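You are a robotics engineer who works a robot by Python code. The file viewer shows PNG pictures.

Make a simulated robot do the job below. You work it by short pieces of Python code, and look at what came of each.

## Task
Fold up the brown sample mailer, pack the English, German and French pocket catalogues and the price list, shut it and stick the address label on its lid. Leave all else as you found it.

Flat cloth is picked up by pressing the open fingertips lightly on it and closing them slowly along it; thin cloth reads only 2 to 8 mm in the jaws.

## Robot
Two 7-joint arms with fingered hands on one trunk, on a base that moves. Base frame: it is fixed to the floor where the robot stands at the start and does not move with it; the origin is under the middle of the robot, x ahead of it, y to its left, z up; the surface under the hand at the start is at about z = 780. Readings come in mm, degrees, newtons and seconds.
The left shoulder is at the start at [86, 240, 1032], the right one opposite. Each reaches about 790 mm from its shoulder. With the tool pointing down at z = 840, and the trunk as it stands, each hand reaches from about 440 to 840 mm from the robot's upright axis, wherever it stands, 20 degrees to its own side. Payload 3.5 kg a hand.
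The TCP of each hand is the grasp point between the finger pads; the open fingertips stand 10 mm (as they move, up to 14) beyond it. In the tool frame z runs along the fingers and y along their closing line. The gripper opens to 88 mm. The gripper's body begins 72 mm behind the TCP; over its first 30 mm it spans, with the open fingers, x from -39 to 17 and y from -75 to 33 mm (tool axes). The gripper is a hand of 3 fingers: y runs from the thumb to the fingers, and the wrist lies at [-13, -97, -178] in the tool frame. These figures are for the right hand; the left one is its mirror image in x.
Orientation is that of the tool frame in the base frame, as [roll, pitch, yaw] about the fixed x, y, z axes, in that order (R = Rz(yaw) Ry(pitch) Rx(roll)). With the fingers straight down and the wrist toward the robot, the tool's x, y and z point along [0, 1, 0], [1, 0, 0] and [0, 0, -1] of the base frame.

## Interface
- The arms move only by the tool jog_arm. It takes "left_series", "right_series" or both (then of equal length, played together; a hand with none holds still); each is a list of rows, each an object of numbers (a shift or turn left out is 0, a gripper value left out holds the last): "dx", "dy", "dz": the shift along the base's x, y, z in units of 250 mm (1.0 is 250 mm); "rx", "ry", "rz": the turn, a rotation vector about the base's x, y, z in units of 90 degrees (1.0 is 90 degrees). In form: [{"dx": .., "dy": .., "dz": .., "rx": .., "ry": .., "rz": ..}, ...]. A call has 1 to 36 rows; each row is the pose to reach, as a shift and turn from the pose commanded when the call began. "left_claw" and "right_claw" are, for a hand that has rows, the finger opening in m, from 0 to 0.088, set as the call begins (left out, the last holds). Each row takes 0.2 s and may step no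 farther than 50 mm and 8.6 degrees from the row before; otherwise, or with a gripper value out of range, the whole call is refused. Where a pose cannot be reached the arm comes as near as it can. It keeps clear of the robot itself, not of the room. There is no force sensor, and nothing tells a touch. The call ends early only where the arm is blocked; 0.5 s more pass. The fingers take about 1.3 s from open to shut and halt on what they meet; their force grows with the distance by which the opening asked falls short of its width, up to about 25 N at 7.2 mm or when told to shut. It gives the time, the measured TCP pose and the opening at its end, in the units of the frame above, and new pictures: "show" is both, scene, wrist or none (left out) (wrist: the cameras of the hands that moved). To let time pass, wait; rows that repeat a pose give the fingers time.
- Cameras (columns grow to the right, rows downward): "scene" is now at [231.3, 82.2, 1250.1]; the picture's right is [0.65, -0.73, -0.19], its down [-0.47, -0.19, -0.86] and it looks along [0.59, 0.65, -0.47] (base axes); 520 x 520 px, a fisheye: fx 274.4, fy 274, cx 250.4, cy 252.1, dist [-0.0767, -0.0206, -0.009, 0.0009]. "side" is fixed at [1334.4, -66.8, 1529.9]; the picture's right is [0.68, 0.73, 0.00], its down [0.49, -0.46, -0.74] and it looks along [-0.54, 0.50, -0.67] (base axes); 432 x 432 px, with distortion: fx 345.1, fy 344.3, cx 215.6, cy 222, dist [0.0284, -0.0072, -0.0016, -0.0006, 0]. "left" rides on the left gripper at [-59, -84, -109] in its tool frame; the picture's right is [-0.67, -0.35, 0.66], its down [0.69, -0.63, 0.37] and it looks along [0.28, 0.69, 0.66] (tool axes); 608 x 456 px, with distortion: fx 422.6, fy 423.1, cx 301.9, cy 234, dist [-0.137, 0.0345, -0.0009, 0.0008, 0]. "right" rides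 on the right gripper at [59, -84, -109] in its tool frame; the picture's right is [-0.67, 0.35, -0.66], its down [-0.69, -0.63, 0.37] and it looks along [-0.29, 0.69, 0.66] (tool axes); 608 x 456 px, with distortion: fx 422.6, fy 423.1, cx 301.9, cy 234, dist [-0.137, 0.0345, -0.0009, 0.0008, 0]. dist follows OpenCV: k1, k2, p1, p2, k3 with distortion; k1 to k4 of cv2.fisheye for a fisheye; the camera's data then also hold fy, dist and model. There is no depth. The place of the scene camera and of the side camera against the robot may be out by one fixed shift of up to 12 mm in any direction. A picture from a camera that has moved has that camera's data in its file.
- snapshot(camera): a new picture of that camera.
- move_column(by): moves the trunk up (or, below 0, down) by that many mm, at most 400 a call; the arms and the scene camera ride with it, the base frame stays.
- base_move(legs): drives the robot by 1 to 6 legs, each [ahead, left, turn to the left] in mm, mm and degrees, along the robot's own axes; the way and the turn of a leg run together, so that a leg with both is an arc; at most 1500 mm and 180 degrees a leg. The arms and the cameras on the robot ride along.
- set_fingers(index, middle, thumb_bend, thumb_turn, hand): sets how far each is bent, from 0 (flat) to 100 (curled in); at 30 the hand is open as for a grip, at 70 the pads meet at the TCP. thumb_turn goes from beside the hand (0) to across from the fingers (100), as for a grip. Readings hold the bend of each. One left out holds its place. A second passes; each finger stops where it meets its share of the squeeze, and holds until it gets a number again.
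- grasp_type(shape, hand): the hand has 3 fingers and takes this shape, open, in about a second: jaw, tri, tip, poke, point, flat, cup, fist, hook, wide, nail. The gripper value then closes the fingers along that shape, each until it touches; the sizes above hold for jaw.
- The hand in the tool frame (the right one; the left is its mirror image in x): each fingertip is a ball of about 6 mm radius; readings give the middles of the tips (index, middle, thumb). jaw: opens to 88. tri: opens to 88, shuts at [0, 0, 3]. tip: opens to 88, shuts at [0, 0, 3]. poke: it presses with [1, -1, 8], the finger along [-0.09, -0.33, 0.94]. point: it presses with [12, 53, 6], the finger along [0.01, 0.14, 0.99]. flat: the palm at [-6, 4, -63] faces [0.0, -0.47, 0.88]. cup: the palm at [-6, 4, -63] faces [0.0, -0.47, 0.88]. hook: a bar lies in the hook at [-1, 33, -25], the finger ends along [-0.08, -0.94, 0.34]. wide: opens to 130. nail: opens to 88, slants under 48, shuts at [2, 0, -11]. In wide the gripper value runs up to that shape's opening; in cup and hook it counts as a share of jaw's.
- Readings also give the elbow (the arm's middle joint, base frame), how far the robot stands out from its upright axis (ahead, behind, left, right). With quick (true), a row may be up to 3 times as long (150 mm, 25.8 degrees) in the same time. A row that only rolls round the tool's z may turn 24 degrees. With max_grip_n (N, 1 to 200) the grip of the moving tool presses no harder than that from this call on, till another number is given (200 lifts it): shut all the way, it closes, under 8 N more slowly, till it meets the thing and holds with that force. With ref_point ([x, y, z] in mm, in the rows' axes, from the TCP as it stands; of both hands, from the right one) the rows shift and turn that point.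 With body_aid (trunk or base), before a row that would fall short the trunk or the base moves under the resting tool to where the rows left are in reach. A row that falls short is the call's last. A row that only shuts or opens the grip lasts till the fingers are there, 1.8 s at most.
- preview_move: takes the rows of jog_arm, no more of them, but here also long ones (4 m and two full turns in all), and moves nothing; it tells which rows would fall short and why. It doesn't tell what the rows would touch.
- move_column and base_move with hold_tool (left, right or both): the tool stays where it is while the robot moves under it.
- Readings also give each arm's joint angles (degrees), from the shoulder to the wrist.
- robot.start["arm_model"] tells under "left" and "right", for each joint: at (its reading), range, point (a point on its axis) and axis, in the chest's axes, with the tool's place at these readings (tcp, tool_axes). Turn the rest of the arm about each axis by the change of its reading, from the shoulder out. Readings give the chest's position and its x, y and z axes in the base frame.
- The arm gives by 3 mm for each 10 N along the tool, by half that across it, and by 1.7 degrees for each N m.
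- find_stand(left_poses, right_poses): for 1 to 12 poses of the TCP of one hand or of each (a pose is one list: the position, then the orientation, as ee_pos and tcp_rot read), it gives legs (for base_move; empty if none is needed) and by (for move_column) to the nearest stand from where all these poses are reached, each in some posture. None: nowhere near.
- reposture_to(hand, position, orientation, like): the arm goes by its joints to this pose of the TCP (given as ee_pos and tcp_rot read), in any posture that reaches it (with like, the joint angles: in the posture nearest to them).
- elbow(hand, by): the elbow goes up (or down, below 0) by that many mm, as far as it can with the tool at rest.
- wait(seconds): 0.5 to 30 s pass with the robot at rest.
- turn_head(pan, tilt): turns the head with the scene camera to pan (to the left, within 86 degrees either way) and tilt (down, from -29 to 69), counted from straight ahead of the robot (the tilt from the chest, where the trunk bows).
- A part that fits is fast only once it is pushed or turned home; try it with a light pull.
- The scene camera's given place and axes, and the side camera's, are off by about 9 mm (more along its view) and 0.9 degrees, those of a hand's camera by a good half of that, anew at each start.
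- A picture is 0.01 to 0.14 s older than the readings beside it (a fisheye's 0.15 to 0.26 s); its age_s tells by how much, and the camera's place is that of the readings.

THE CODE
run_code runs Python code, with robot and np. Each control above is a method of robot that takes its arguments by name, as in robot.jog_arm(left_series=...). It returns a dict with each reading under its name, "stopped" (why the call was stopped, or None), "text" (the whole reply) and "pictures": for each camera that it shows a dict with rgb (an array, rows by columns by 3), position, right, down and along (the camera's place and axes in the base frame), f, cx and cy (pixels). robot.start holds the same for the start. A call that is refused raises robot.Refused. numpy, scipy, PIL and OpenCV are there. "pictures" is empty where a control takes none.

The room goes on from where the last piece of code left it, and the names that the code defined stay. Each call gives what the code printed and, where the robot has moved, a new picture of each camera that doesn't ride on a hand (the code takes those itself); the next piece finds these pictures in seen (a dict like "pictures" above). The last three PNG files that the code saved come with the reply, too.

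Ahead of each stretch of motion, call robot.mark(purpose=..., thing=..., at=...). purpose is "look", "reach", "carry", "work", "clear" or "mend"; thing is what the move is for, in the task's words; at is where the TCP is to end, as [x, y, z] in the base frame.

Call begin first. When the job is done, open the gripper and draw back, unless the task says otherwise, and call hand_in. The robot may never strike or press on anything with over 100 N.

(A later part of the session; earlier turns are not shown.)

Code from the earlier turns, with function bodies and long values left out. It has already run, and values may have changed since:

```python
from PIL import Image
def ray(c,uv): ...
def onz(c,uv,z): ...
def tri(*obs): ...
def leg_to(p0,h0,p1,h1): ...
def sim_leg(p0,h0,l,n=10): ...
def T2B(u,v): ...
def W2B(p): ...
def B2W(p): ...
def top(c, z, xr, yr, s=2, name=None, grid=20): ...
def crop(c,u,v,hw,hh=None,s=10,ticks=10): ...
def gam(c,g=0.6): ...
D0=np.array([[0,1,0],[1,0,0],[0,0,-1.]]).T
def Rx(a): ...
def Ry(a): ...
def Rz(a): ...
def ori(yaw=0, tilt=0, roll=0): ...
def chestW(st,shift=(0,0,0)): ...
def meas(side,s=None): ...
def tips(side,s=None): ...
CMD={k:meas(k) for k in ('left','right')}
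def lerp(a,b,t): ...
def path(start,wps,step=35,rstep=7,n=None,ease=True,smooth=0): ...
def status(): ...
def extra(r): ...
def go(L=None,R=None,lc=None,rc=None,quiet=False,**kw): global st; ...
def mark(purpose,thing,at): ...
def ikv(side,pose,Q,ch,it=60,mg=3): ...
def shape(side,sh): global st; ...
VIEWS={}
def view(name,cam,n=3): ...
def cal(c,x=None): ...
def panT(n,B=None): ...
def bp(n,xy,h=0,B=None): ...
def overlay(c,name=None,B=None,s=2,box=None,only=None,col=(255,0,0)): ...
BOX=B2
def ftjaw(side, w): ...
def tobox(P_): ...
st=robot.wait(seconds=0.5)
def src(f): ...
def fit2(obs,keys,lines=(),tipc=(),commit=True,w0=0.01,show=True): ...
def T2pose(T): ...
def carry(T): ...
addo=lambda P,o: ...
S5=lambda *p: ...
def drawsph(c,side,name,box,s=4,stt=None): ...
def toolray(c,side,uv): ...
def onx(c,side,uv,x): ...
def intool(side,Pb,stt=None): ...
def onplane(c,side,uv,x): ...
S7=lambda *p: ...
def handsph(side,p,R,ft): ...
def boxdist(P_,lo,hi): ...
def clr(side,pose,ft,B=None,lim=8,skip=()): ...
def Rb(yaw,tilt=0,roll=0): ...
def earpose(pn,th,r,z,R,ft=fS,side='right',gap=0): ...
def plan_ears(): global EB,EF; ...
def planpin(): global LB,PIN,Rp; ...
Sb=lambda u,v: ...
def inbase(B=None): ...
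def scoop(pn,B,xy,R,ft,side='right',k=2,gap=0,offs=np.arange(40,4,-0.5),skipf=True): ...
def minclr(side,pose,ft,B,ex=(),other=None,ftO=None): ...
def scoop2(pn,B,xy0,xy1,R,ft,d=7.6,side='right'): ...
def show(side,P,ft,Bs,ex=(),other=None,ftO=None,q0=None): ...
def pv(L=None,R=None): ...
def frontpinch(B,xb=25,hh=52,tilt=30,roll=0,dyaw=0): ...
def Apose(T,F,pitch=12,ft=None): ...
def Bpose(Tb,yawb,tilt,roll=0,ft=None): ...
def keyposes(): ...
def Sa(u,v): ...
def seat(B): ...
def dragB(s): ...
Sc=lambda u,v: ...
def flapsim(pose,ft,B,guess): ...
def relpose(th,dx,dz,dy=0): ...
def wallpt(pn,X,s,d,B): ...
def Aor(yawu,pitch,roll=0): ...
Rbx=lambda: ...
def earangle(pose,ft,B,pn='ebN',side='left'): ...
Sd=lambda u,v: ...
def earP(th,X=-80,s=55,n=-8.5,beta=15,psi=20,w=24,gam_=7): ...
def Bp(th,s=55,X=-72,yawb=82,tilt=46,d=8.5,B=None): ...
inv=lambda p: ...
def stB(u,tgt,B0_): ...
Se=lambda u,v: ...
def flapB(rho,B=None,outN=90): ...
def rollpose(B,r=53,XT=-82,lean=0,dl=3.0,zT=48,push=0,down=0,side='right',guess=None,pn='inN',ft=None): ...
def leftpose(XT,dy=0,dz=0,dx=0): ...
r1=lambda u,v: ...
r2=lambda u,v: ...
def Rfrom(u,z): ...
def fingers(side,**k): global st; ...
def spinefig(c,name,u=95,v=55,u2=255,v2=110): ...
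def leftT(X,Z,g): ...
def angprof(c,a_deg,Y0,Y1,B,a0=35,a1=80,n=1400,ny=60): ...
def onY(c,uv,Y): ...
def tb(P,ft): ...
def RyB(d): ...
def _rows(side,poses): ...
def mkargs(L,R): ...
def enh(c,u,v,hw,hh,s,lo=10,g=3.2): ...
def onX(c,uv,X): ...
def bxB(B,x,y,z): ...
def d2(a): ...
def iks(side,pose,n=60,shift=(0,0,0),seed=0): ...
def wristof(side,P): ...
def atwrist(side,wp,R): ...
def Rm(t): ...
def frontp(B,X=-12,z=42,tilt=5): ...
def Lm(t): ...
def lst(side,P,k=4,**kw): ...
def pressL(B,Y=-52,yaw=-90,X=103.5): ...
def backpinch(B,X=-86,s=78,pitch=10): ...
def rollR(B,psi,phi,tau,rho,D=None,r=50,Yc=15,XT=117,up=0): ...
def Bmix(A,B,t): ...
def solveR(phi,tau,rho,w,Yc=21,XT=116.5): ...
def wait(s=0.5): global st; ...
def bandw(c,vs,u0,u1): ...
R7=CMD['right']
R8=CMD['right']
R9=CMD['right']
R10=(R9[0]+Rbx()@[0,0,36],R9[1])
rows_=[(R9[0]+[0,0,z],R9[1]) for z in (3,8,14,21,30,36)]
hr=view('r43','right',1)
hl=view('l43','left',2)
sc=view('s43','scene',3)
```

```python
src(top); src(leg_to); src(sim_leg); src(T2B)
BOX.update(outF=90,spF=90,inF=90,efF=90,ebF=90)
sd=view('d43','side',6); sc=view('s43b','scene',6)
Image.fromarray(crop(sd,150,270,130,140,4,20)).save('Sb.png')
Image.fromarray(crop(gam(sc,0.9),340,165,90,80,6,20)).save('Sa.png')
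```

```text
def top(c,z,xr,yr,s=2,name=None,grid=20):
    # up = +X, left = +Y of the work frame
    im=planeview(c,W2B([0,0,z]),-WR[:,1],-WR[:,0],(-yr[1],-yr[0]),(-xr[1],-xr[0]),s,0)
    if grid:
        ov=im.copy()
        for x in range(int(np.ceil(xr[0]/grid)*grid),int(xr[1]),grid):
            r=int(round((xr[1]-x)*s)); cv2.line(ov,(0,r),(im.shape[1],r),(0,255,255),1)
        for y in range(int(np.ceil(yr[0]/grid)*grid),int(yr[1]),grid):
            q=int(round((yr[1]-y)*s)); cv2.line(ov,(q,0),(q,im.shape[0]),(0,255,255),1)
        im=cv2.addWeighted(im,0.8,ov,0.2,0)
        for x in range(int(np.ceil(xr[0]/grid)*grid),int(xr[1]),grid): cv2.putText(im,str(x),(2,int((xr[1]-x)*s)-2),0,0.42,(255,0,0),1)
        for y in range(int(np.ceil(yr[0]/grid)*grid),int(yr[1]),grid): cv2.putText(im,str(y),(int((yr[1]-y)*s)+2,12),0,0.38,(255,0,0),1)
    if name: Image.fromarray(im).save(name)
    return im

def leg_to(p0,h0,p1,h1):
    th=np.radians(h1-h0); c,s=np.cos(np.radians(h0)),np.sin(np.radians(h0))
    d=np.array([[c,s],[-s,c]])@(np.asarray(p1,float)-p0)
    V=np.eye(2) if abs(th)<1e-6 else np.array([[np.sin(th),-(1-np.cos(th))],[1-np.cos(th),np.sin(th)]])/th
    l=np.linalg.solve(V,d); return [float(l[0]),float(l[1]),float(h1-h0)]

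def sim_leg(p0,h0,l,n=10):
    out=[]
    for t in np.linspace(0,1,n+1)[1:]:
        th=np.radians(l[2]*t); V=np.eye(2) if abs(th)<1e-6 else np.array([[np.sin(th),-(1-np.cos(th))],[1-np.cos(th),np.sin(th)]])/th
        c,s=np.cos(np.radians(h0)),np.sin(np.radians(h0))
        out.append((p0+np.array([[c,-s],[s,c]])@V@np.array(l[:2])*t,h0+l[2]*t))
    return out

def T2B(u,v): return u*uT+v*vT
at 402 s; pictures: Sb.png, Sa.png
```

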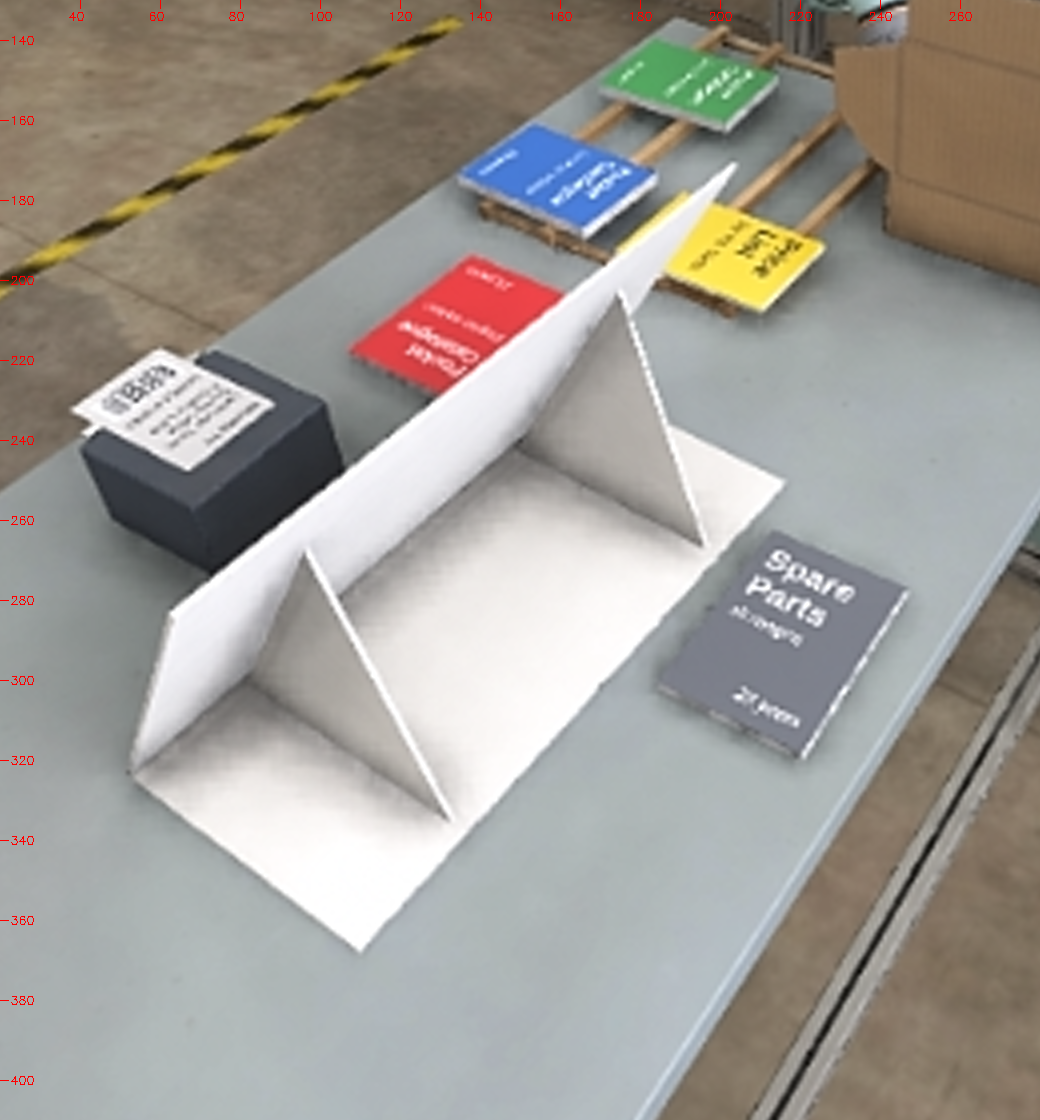

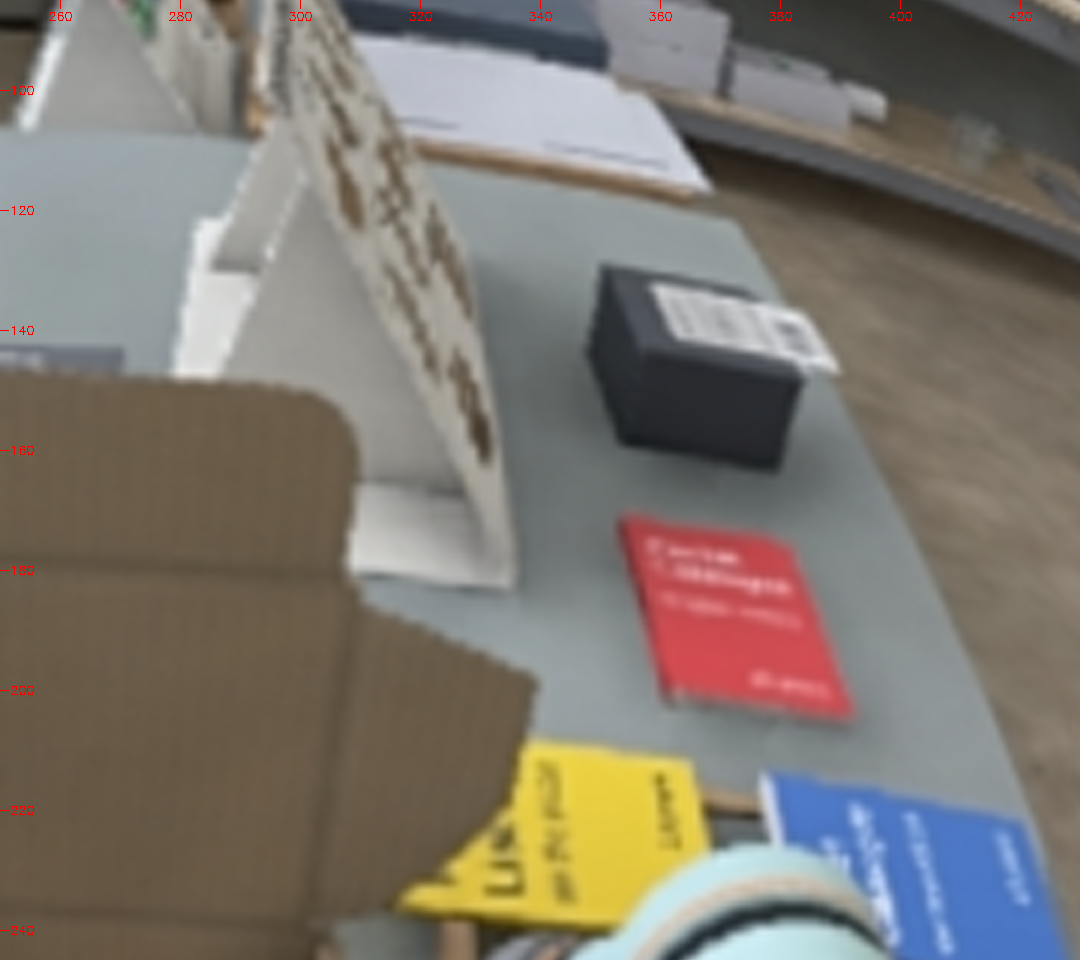

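```python
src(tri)
cs,cd=cal(sc),cal(sd)
def oz(c,uv,z): return B2W(onz(c,np.array(uv,float),z))
print('poster base',[oz(cd,uv,783).round() for uv in [(215.8,250.5),(110,367.5),(53,323.5)]],oz(cs,(335.5,182.5),783).round())
print('english side',[oz(cd,uv,790).round() for uv in [(137.8,193.5),(107.5,217.3)]],'scene',[oz(cs,uv,790).round() for uv in [(353.5,171),(381.7,175),(392.5,203.5),(361,199.5)]])
def tr2(a,b):
    o1,o2=cs['position'],cd['position']; d1,d2_=ray(cs,np.array(a,float)),ray(cd,np.array(b,float))
    t=np.linalg.lstsq(np.c_[d1,-d2_],o2-o1,rcond=None)[0]; p1,p2=o1+t[0]*d1,o2+t[1]*d2_
    return B2W((p1+p2)/2).round(1),round(float(np.linalg.norm(p1-p2)),1)
for n,a,b in [('disp NL',(357.5,143),(101.7,230.3)),('disp NR',(384,147.5),(73,217.3)),('disp FL',(350,129.3),(67.5,257.5)),('lab NL',(362.5,141.5),(88.5,231.5)),('lab NR',(390,147.3),(59.5,217)),('lab FL',(358.5,132),(67,247.7)),('lab FR',(384,136.5),(37.5,232.7)),('eng NR',(392.5,203.5),(137.8,193.5)),('eng FR',(381.7,175),(107.5,217.3))]:
    print(n,tr2(a,b))
print('table edge',[oz(cd,uv,780.3).round() for uv in [(188.5,134.3),(100,198),(21,252)]],[oz(cs,uv,780.3).round() for uv in [(373,121.5),(400,171),(420,215)]])
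print('green',[oz(cd,uv,807).round() for uv in [(186,139.3),(214.3,149.5),(201.5,160.3),(170,150.3)]])
print('blue',[oz(cd,uv,805).round() for uv in [(154,160.5),(184,172.5),(166.5,186),(134.5,173.5)]])
print('yellow',[oz(cd,uv,801).round() for uv in [(191,178),(225.7,190.3),(210.5,206.5)]])
top(sd,781,(-300,760),(-520,160),1.2,'h.png',50);
```

```text
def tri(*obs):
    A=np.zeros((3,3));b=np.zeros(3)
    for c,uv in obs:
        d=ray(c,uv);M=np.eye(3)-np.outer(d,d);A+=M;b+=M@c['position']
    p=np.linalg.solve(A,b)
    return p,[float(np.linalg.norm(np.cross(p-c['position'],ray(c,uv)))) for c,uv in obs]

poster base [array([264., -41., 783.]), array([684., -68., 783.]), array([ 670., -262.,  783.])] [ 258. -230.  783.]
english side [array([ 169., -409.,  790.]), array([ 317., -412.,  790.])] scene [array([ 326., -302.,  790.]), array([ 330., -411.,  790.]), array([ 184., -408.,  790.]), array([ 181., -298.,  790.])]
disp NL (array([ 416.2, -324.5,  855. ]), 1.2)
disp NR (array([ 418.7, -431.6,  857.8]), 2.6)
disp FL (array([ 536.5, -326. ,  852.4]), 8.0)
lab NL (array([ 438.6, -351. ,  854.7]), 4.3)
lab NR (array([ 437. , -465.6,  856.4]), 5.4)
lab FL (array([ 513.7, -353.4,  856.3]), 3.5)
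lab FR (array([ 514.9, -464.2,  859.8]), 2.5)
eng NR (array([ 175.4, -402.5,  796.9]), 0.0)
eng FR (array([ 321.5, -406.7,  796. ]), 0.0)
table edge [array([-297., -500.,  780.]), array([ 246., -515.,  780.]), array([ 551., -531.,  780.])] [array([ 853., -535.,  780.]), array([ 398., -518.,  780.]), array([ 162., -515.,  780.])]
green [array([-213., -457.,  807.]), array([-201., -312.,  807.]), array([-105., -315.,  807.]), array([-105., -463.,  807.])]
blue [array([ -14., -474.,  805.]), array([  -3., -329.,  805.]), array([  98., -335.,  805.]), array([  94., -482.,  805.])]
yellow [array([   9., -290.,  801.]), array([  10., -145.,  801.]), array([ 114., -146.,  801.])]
at 402 s; pictures: h.png
```

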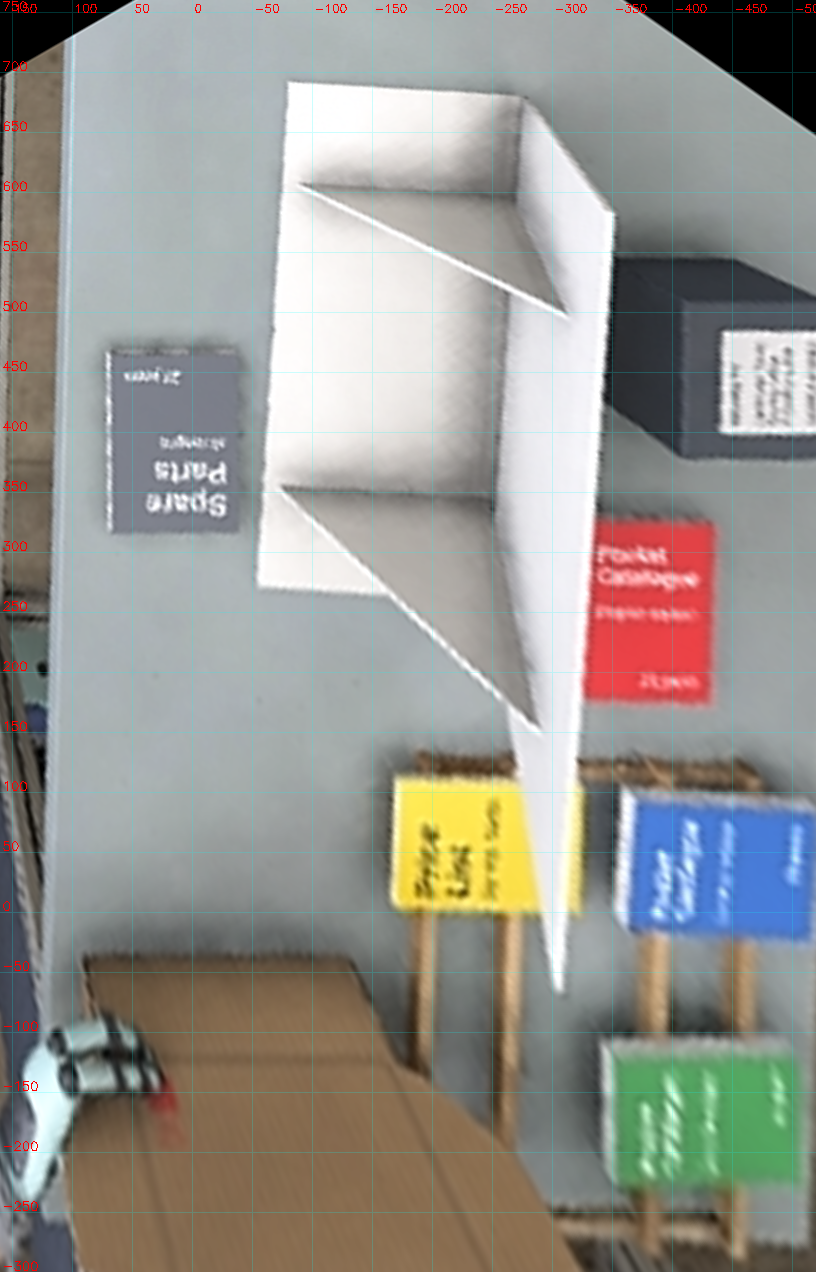

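```python
def robW(s=None):
    x,y,h=(s or st)['robot x, y, heading']; return B2W([x,y,0])[:2],h+73
print(robW())
def chest_at(xy,h,dz=0):
    cp,cR=chestW(st); p0,h0=robW(); Rr=Rz(h-h0)
    return np.r_[xy,0]+Rr@(cp-np.r_[p0,0])+[0,0,dz],Rr@cR
def simq2(side,P,ch,q0=None):
    q=np.array(st[side+'_joint angles'] if q0 is None else q0,float); o=[]
    for pose in P:
        Q,err,Ps=ikv(side,pose,[q],ch,it=30); q=Q[0]; o.append((q.copy(),err[0],Ps[0,3]))
    return o
print(ori(0).round(1), D0)
def vert(p,ydir,tilt=0,roll=0):
    """fingers down, closing line (thumb to fingers) at heading ydir in W"""
    y=np.r_[d2(ydir),0]; z=np.array([0,0,-1.]); return (np.array(p,float),np.c_[np.cross(y,z),y,z]@Rx(-tilt)@Ry(roll))
S1=np.array([30,-848.]); ch1=chest_at(S1,90)
ready=vert([280,-378,960],90)
# present pose expressed at the new stand
def moveP(P,xy,h):
    p0,h0=robW(); Rr=Rz(h-h0); return (np.r_[xy,0]+Rr@(P[0]-np.r_[p0,0]),Rr@P[1])
cur=moveP(CMD['right'],S1,90)
seq=[('ready',ready),('eng',vert([251,-354,785],90)),('up',vert([272,-420,900],90)),('box',vert([272,-402,787],90)),('up',vert([272,-402,900],90)),
     ('ger+',vert([55,-403,880],180)),('ger',vert([55,-403,798],180)),('up',vert([272,-402,900],90)),('fr+',vert([-155,-390,880],180)),('fr',vert([-155,-390,798],180)),('up',vert([272,-402,900],90)),('pl+',vert([66,-216,880],180)),('pl',vert([66,-216,796],180))]
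q=None; P0=cur
for nm,P in seq:
    r_=simq2('right',path(P0,[P],step=40,rstep=8),ch1,q); q=r_[-1][0]; P0=P
    print(nm,q.round(),'err',round(max(x[1] for x in r_)),r_[-1][2].round())
BN=dict(BOX); BN.update(x=272,y=-402,a=0)
LPn=backpinch(BN,-79,80,12); curL=moveP(CMD['left'],S1,90)
r_=simq2('left',path(curL,[(curL[0]+[0,0,110],curL[1]),(LPn[0]+[0,0,110],LPn[1]),LPn],step=40),ch1); print('left',r_[-1][0].round(),max(x[1] for x in r_),r_[-1][2].round())
```

```text
(array([-595.1,  -59.3]), 1.2000000000000028)
[[ 0.  1.  0.]
 [ 1.  0.  0.]
 [ 0.  0. -1.]] [[ 0.  1.  0.]
 [ 1.  0.  0.]
 [ 0.  0. -1.]]
ready [  40.   34.    1.  130.  102. -158.  100.] err 0 [ 414. -601.  910.]
eng [  21.   19.   -8.  116.   43. -106.   53.] err 0 [ 356. -690.  834.]
up [  27.   11.    7.  138.   81. -161.   80.] err 0 [ 318. -665.  834.]
box [  13.   18.   -3.  126.   45. -109.   51.] err 0 [ 357. -738.  823.]
up [  29.    8.    9.  135.   74. -157.   72.] err 0 [ 302. -653.  836.]
ger+ [  44.    1.   -8.  105.  107. -149.   18.] err 0 [ 243. -590.  873.]
ger [  35.  -11.   -0.   99.   85. -143.   -7.] err 0 [ 195. -644.  849.]
up [  34.  -10.   19.  135.   56. -155.   49.] err 0 [ 208. -647.  844.]
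fr+ [  62.  -19.  -14.   71.   68. -113.   -3.] err 0 [ 117. -573.  941.]
fr [ 55. -18. -18.  64.  61. -98. -16.] err 0 [ 128. -588.  917.]
up [  34.  -12.   21.  135.   53. -154.   45.] err 0 [ 196. -646.  848.]
pl+ [  79.    3.   14.   38.   74. -116.  -36.] err 0 [ 213. -484. 1022.]
pl [ 81.   4.  11.  16.  67. -94. -57.] err 0 [ 214. -480. 1034.]
left [ 47.  13. -48.  85.  25. -24. 110.] 7.303111561201988e-13 [-221. -577.  881.]
at 402 s; pictures: none, as the robot has not moved
```

```python
BOX.update(x=-118.5,y=-4,a=-91.5,back=85.5,front=87)
p0,h0=robW(); Rc=CMD['right']; Lc=CMD['left']
rdy=vert(np.r_[p0+(Rz(h0)@[500,-235,0])[:2],905],h0)
up1=(Rc[0]+[-4,0,72],Rc[1]); mid=lerp(up1,rdy,0.3); mid=(np.r_[mid[0][:2],905],mid[1])
PR=path(Rc,[(up1[0],up1[1],30),mid,rdy],step=35,rstep=7.5,smooth=0.7)
n=len(PR); tt=np.clip((np.arange(n)-6)/(n-7),0,1); tt=tt*tt*(3-2*tt)
PL=[(Lc[0]+[0,0,88*t],Lc[1]) for t in tt]
Bs=[dict(BOX,dz=88*t) for t in tt]
show('right',PR,ftjaw('right',40),Bs)
t=pv(PL,PR); print(t)
```

```text
0 [ -99. -110.  825.] (11.6, 'outF:t1') [ 33.  18. -20. 112.  70. -97. -27.] err 0
1 [-101. -110.  854.] (15.3, 'outF:t_tip') [  36.   19.  -19.  114.   74. -102.  -21.] err 0
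2 [-102. -114.  878.] (22.5, 'spF:i_tip') [  39.   20.  -18.  116.   78. -106.  -16.] err 0
3 [-101. -125.  889.] (27.2, 'spF:i_tip') [  39.   21.  -17.  118.   77. -107.   -8.] err 0
4 [-100. -139.  895.] (32.9, 'spF:i_tip') [  38.   22.  -15.  120.   75. -109.   -1.] err 0
5 [-100. -153.  901.] (31.3, 'dF:m4') [  38.   22.  -14.  122.   74. -111.    7.] err 0
6 [ -99. -166.  904.] (26.9, 'dF:m4') [  37.   23.  -12.  123.   73. -113.   14.] err 0
7 [ -98. -180.  905.] (22.5, 'dF:m4') [  37.   23.  -11.  124.   72. -115.   21.] err 0
8 [ -97. -194.  905.] (21.5, 'dF:m3') [  36.   23.  -10.  124.   70. -117.   27.] err 0
9 [ -96. -208.  905.] (29.4, 'dF:m_pip') [  35.   23.   -8.  125.   70. -119.   34.] err 0
10 [ -95. -222.  905.] (40.6, 'dF:i_pip') [  35.   23.   -7.  125.   69. -122.   41.] err 0
11 [ -94. -235.  905.] (54.8, 'dF:i_pip') [  35.   23.   -5.  125.   69. -126.   48.] err 0
12 [ -93. -249.  905.] (68.7, 'dF:i_mc') [  35.   22.   -4.  125.   69. -129.   55.] err 0
13 [ -92. -263.  905.] (82.7, 'dF:i_mc') [  35.   22.   -2.  124.   69. -133.   62.] err 0
14 [ -91. -277.  905.] (92.9, 'green:t_tip') [  35.   21.   -0.  123.   70. -138.   69.] err 0
15 [ -90. -284.  905.] (91.5, 'green:t_tip') [  35.   21.    1.  123.   71. -140.   72.] err 0
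every row is in reach
at 402 s; pictures: scene, side
```

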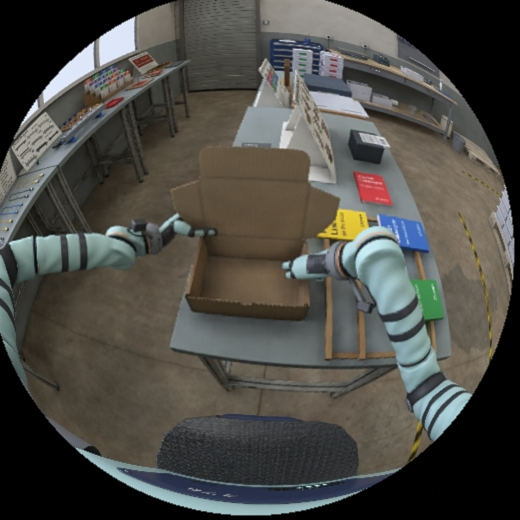

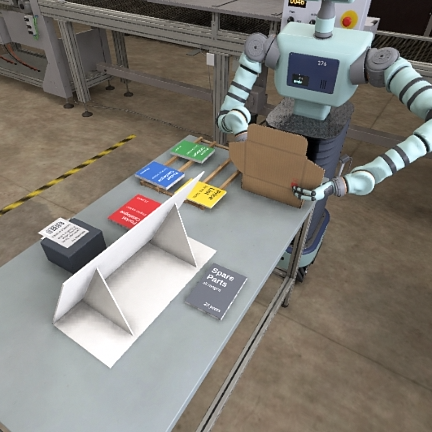

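```python
tt=np.clip((np.arange(n)-8)/(n-9),0,1); tt=tt*tt*(3-2*tt)
PL=[(Lc[0]+[0,0,88*t],Lc[1]) for t in tt]
mark('carry','the folded mailer',PL[-1][0])
go(PL,PR,rc=40)
BOX['dz']=88
sc=view('s44','scene',3); sd=view('d44','side',3)
overlay(gam(sc,0.7),'Sa.png',None,4,(130,80,400,330)); overlay(gam(sd,0.8),'Sb.png',None,6,(175,100,355,240));
```

```text
>> left joints allow a turn about the tool's z of: [120.0, -40.0]
  >> right joints allow a turn about the tool's z of: [70.0, -140.0]
left tcp [-39.1  79.6 948.3] off [-0.6 -1.4  1.1] ang 0.2 w 0.1 q [ 78.  74. -90. 103.  55.  18. 106.] elbow [-331.  419. 1116.]
    tips [[-37.6, 75.9, 952.5], [-39.1, 77.8, 939.5], [-47.0, 77.6, 950.2]] tool [[-5.0, 1.1, 2.7], [8.2, 1.0, 3.6], [-1.4, -8.0, 1.8]] [71.0, 71.0, 67.0, 100.0]
right tcp [ -88.8 -285.7  904.2] off [ 1.5 -2.  -0.8] ang 0.2 w 38.6 q [  35.   21.    1.  124.   71. -141.   72.] elbow [-362. -381.  868.]
    tips [[-63.6, -280.3, 900.3], [-63.4, -295.1, 899.5], [-114.9, -286.3, 901.8]] tool [[4.9, 25.3, 4.0], [-9.9, 25.2, 4.8], [-0.1, -26.1, 2.3]] [51.0, 52.0, 53.0, 100.0]
at 406 s; pictures: scene, side, Sa.png, Sb.png
```

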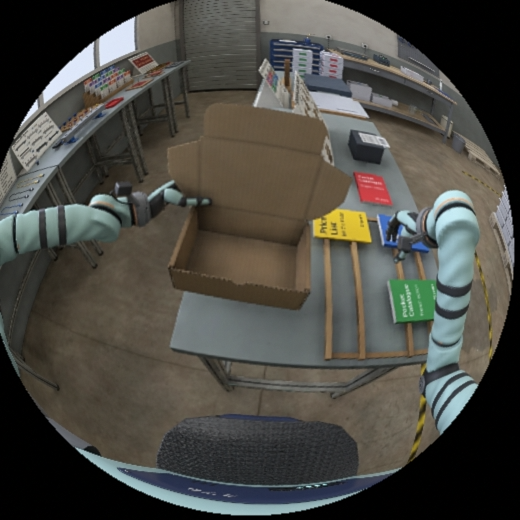

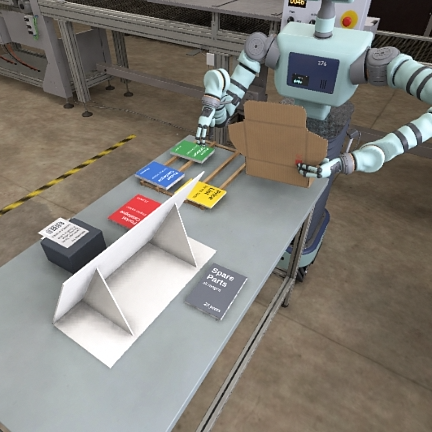

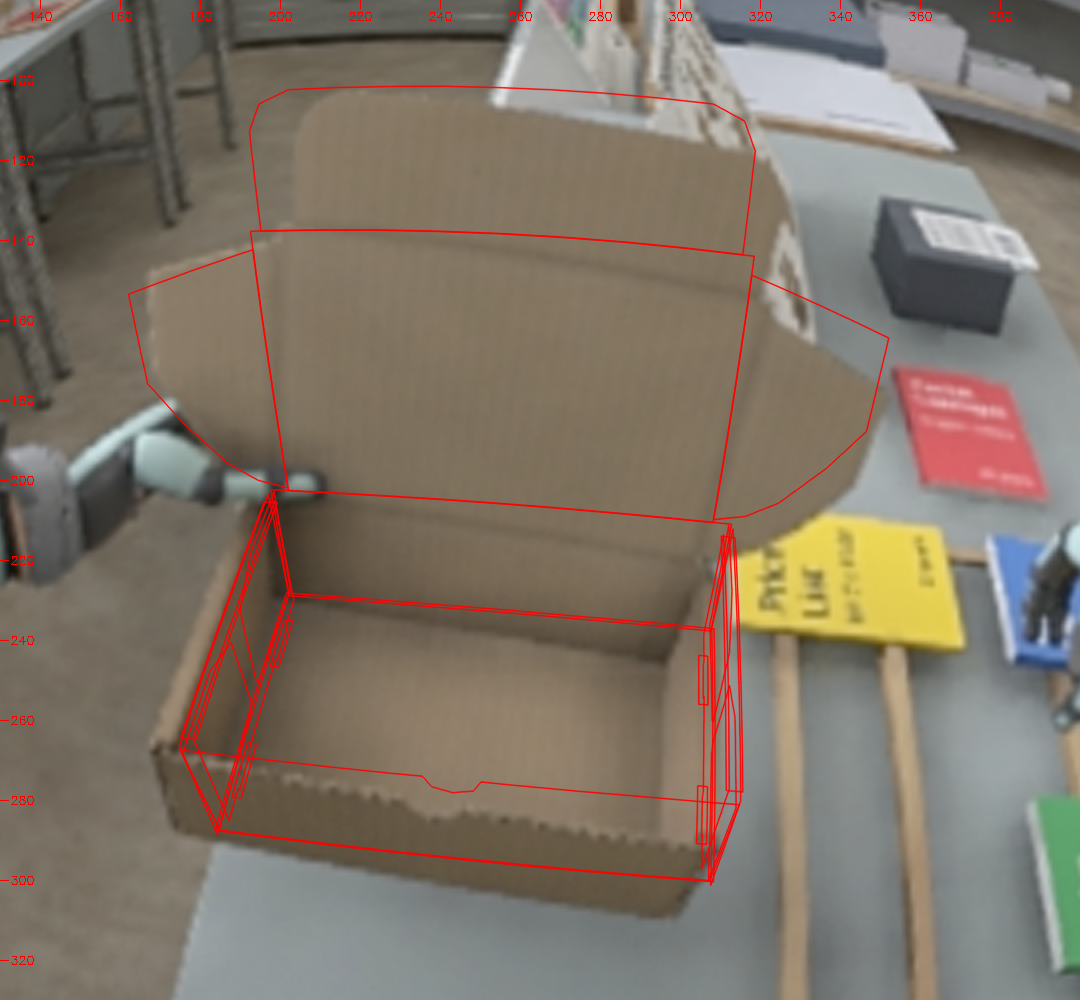

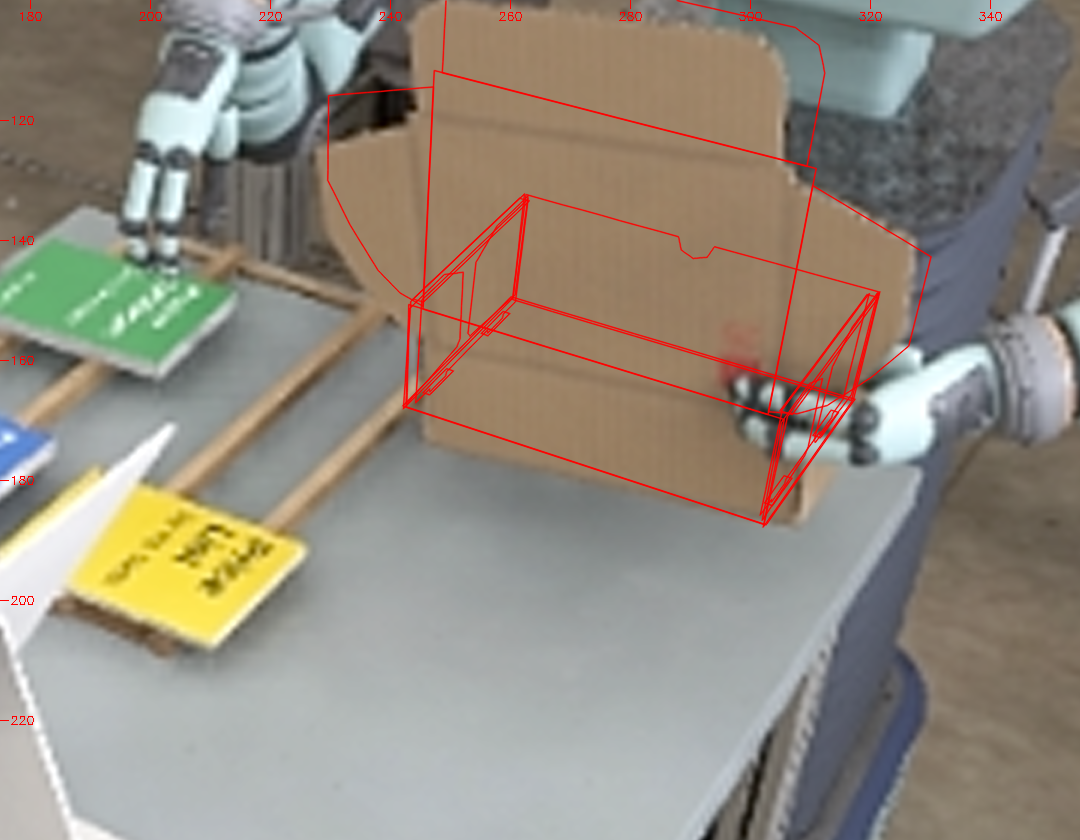

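```python
obs=[(sc,('front',(108.2,-140.5),-1),(308,292.5)),(sc,('front',(-108.2,-140.5),-1),(168,266.5)),(sc,('base',(110,-73),-3),(298.5,309)),(sc,('base',(-111,-73),-3),(173,287)),
     (sc,('base',(102,70),0),(296,245)),(sc,('base',(-102,70),0),(199,229)),(sc,('lid',(-99.5,280.8),0),(200,137.5)),(sc,('dF',(160,252),0),(352.5,178)),(sc,('dN',(-160,252),0),(166.5,148)),
     (sd,('base',(110,73),-3),(245.7,173.5)),(sd,('base',(-110,73),-3),(308.5,187.3)),(sd,('dF',(160,252),-2),(227.5,125))]
B=fit2(obs,['x','y','a','dz','pitch','roll','lid'],commit=False)
print(bp('base',[(110,-73),(110,73),(-110,-73),(-110,73)],-3,B).round())
T=panT('lid',B); print('pinch on lid',(np.linalg.inv(T)@np.r_[tips('left')[2],1])[:3].round(1))
```

```text
{'x': -124.6, 'y': 10.6, 'a': -92.3, 'dz': 81.7, 'pitch': 6.7, 'roll': -1.3, 'lid': -0.3} resid [[-0.5, -1.7], [1.3, 0.2], [-1.2, 0.8], [0.8, 1.1], [0.4, 0.7], [-1.0, -0.1], [-0.1, -1.8], [-0.2, 0.8], [-0.4, 0.2], [0.5, 0.2], [-1.3, 0.4], [0.0, -1.0]] []
[[-202.  -96.  850.]
 [ -56. -101.  847.]
 [-193.  123.  876.]
 [ -47.  117.  872.]]
pinch on lid [-79.6 151.1   3.5]
at 406 s; pictures: none, as the robot has not moved
```

```python
BOX.update(B)
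p0,h0=robW()
def tdist(p):
    dx=max(-297-p[0],0,p[0]-860); dy=max(-508-p[1],0,p[1]-140); return np.hypot(dx,dy)
def drive(wps):
    p,h=robW(); legs=[]; tr=[]
    for q,g in wps:
        l=leg_to(p,h,q,g); legs.append(l); tr+=sim_leg(p,h,l,10); p,h=np.array(q,float),g
    return legs,tr
legs,tr=drive([((-620,-560),25),((-330,-860),66),((30,-848),90)])
rel=lambda P:(Rz(-h0)@(np.r_[P[:2]-p0,0]))[:2]
el=rel(B2W(st['right_elbow'])); bxr=rel(np.array([-56,-101.]))
print(np.round(legs,1))
for p,h in tr[1::2]: e=p+(Rz(h)@np.r_[el,0])[:2]; print(p.round(),round(h),'axis',round(tdist(p)),'elbow',e.round(),round(tdist(e)),'box corner',(p+(Rz(h)@np.r_[bxr,0])[:2]).round())
print(st['stands out'])
```

```text
[[-138.7 -485.7   23.8]
 [ -10.9 -426.1   41. ]
 [  87.2 -352.2   24. ]]
[-617. -158.] 6 axis 320 elbow [-357. -459.] 60 box corner [ -76. -155.]
[-630. -258.] 11 axis 333 elbow [-347. -536.] 57 box corner [ -91. -210.]
[-635. -359.] 15 axis 338 elbow [-329. -613.] 110 box corner [-102. -266.]
[-632. -460.] 20 axis 335 elbow [-306. -687.] 180 box corner [-108. -323.]
[-620. -560.] 25 axis 327 elbow [-277. -760.] 252 box corner [-110. -381.]
[-580. -635.] 33 axis 311 elbow [-212. -784.] 276 box corner [-101. -385.]
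[-531. -705.] 41 axis 305 elbow [-145. -799.] 291 box corner [ -92. -388.]
[-471. -766.] 50 axis 311 elbow [ -76. -804.] 296 box corner [ -82. -390.]
[-404. -818.] 58 axis 328 elbow [  -7. -800.] 292 box corner [ -72. -391.]
[-330. -860.] 66 axis 354 elbow [  60. -785.] 277 box corner [ -63. -390.]
[-258. -870.] 71 axis 362 elbow [ 125. -763.] 255 box corner [ -31. -379.]
[-186. -873.] 76 axis 365 elbow [ 187. -735.] 227 box corner [  -0. -365.]
[-113. -871.] 80 axis 363 elbow [ 246. -702.] 194 box corner [  29. -349.]
[ -41. -862.] 85 axis 354 elbow [ 303. -664.] 156 box corner [  57. -331.]
[  30. -848.] 90 axis 340 elbow [ 356. -621.] 113 box corner [  83. -310.]
[597.0, 256.0, 548.0, 389.0]
at 406 s; pictures: none, as the robot has not moved
```

```python
legs,tr=drive([((-655,-580),25),((-345,-900),66),((30,-848),90)])
print(np.round(legs,1),[round(tdist(p)) for p,h in tr])
def after_base(r):
    """carry the commanded poses along with the base"""
    global st
    pa,ha=robW(st); st=r; pb,hb=robW(st); Rr=Rz(hb-ha)
    for k in CMD: CMD[k]=(np.r_[pb,0]+Rr@(CMD[k][0]-np.r_[pa,0]),Rr@CMD[k][1])
    extra(r); print('robot',pb.round(1),round(hb,1)); return Rr,pa,pb
robot.mark(purpose='carry',thing='the folded mailer, to the catalogues',at=[float(x) for x in W2B(moveP(CMD['left'],S1,90)[0])])
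r=robot.base_move(legs=[[round(x,1) for x in l] for l in legs])
Rr,pa,pb=after_base(r); status()
xy=pb+(Rr@np.r_[np.array([BOX['x'],BOX['y']])-pa,0])[:2]; BOX.update(x=float(xy[0]),y=float(xy[1]),a=BOX['a']+float(np.degrees(np.arctan2(Rr[1,0],Rr[0,0]))))
```

```text
[[-177.6 -497.3   23.8]
 [ -11.2 -455.    41. ]
 [ 129.8 -358.6   24. ]] [314, 327, 339, 348, 355, 360, 363, 363, 362, 365, 357, 351, 347, 346, 348, 353, 360, 370, 381, 395, 394, 394, 393, 390, 386, 380, 372, 363, 352, 340]
robot [  20.4 -835.1] 91.2
left tcp [-117.7 -276.   948.4] off [2.  2.3 1.2] ang 0.3 w 0.1 q [ 78.  74. -90. 103.  55.  18. 106.] elbow [-459. -570. 1120.]
    tips [[-113.5, -274.6, 953.8], [-116.2, -274.4, 939.0], [-115.8, -284.3, 949.3]] tool [[-6.3, 0.8, 3.0], [8.7, 2.6, 3.4], [-0.4, -8.3, 1.9]] [71.0, 71.0, 67.0, 100.0]
right tcp [ 246.6 -324.2  905.2] off [1.6 6.  0.2] ang 0.2 w 38.6 q [  35.   21.    1.  124.   71. -141.   72.] elbow [ 344. -596.  871.]
    tips [[241.1, -299.0, 901.2], [255.9, -298.7, 900.5], [247.3, -350.2, 902.9]] tool [[4.9, 25.3, 4.0], [-9.9, 25.2, 4.8], [-0.1, -26.1, 2.3]] [51.0, 52.0, 53.0, 100.0]
at 413 s; pictures: scene, side
```

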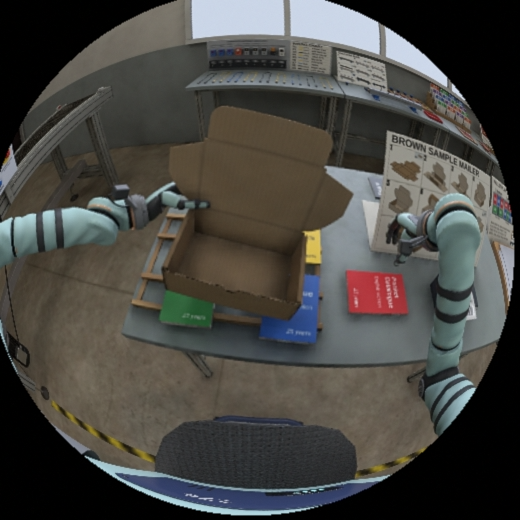

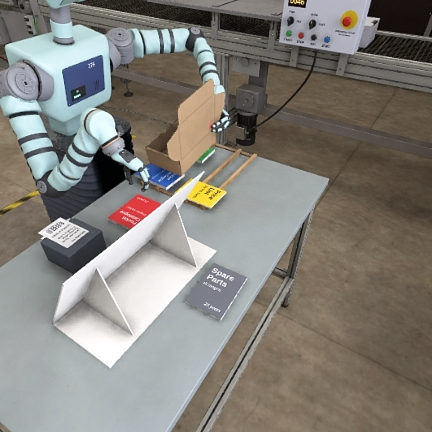

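```python
CMD['left']=(meas('left')[0]-[1.4,-0.6,1.1],CMD['left'][1]); CMD['right']=(meas('right')[0]-[2.0,1.5,-0.8],CMD['right'][1])
mark('reach','English pocket catalogue',[251,-354,790])
shape('right','wide'); status()
hr=view('r45','right',2); sc=view('s45','scene',4); sd=view('d45','side',4)
Image.fromarray(crop(hr,304,228,304,228,2,50)).save('h.png')
Image.fromarray(crop(gam(sc,0.8),350,290,100,80,6,20)).save('Sa.png')
Image.fromarray(crop(sd,165,185,70,60,8,10)).save('Sb.png')
```

```text
left tcp [-117.9 -276.1  948.4] off [ 1.3 -0.7  1.1] ang 0.3 w 0.1 q [ 78.  74. -90. 103.  55.  18. 106.] elbow [-459. -570. 1120.]
    tips [[-113.6, -274.7, 953.8], [-116.8, -276.2, 939.0], [-115.9, -284.3, 949.3]] tool [[-6.3, 0.8, 3.0], [8.9, 0.9, 3.0], [-0.4, -8.3, 1.9]] [71.0, 71.0, 67.0, 100.0]
right tcp [ 246.5 -324.2  905.2] off [ 1.9  1.4 -0.8] ang 0.2 w 127.5 q [  35.   21.    1.  124.   71. -141.   72.] elbow [ 344. -596.  871.]
    tips [[239.9, -255.0, 916.6], [253.6, -256.2, 914.3], [248.9, -394.7, 916.6]] tool [[4.9, 69.4, -11.3], [-8.8, 67.9, -9.0], [-0.7, -70.5, -11.5]] [14.0, 18.0, 0.0, 100.0]
at 414 s; pictures: scene, side, h.png, Sa.png, Sb.png
```

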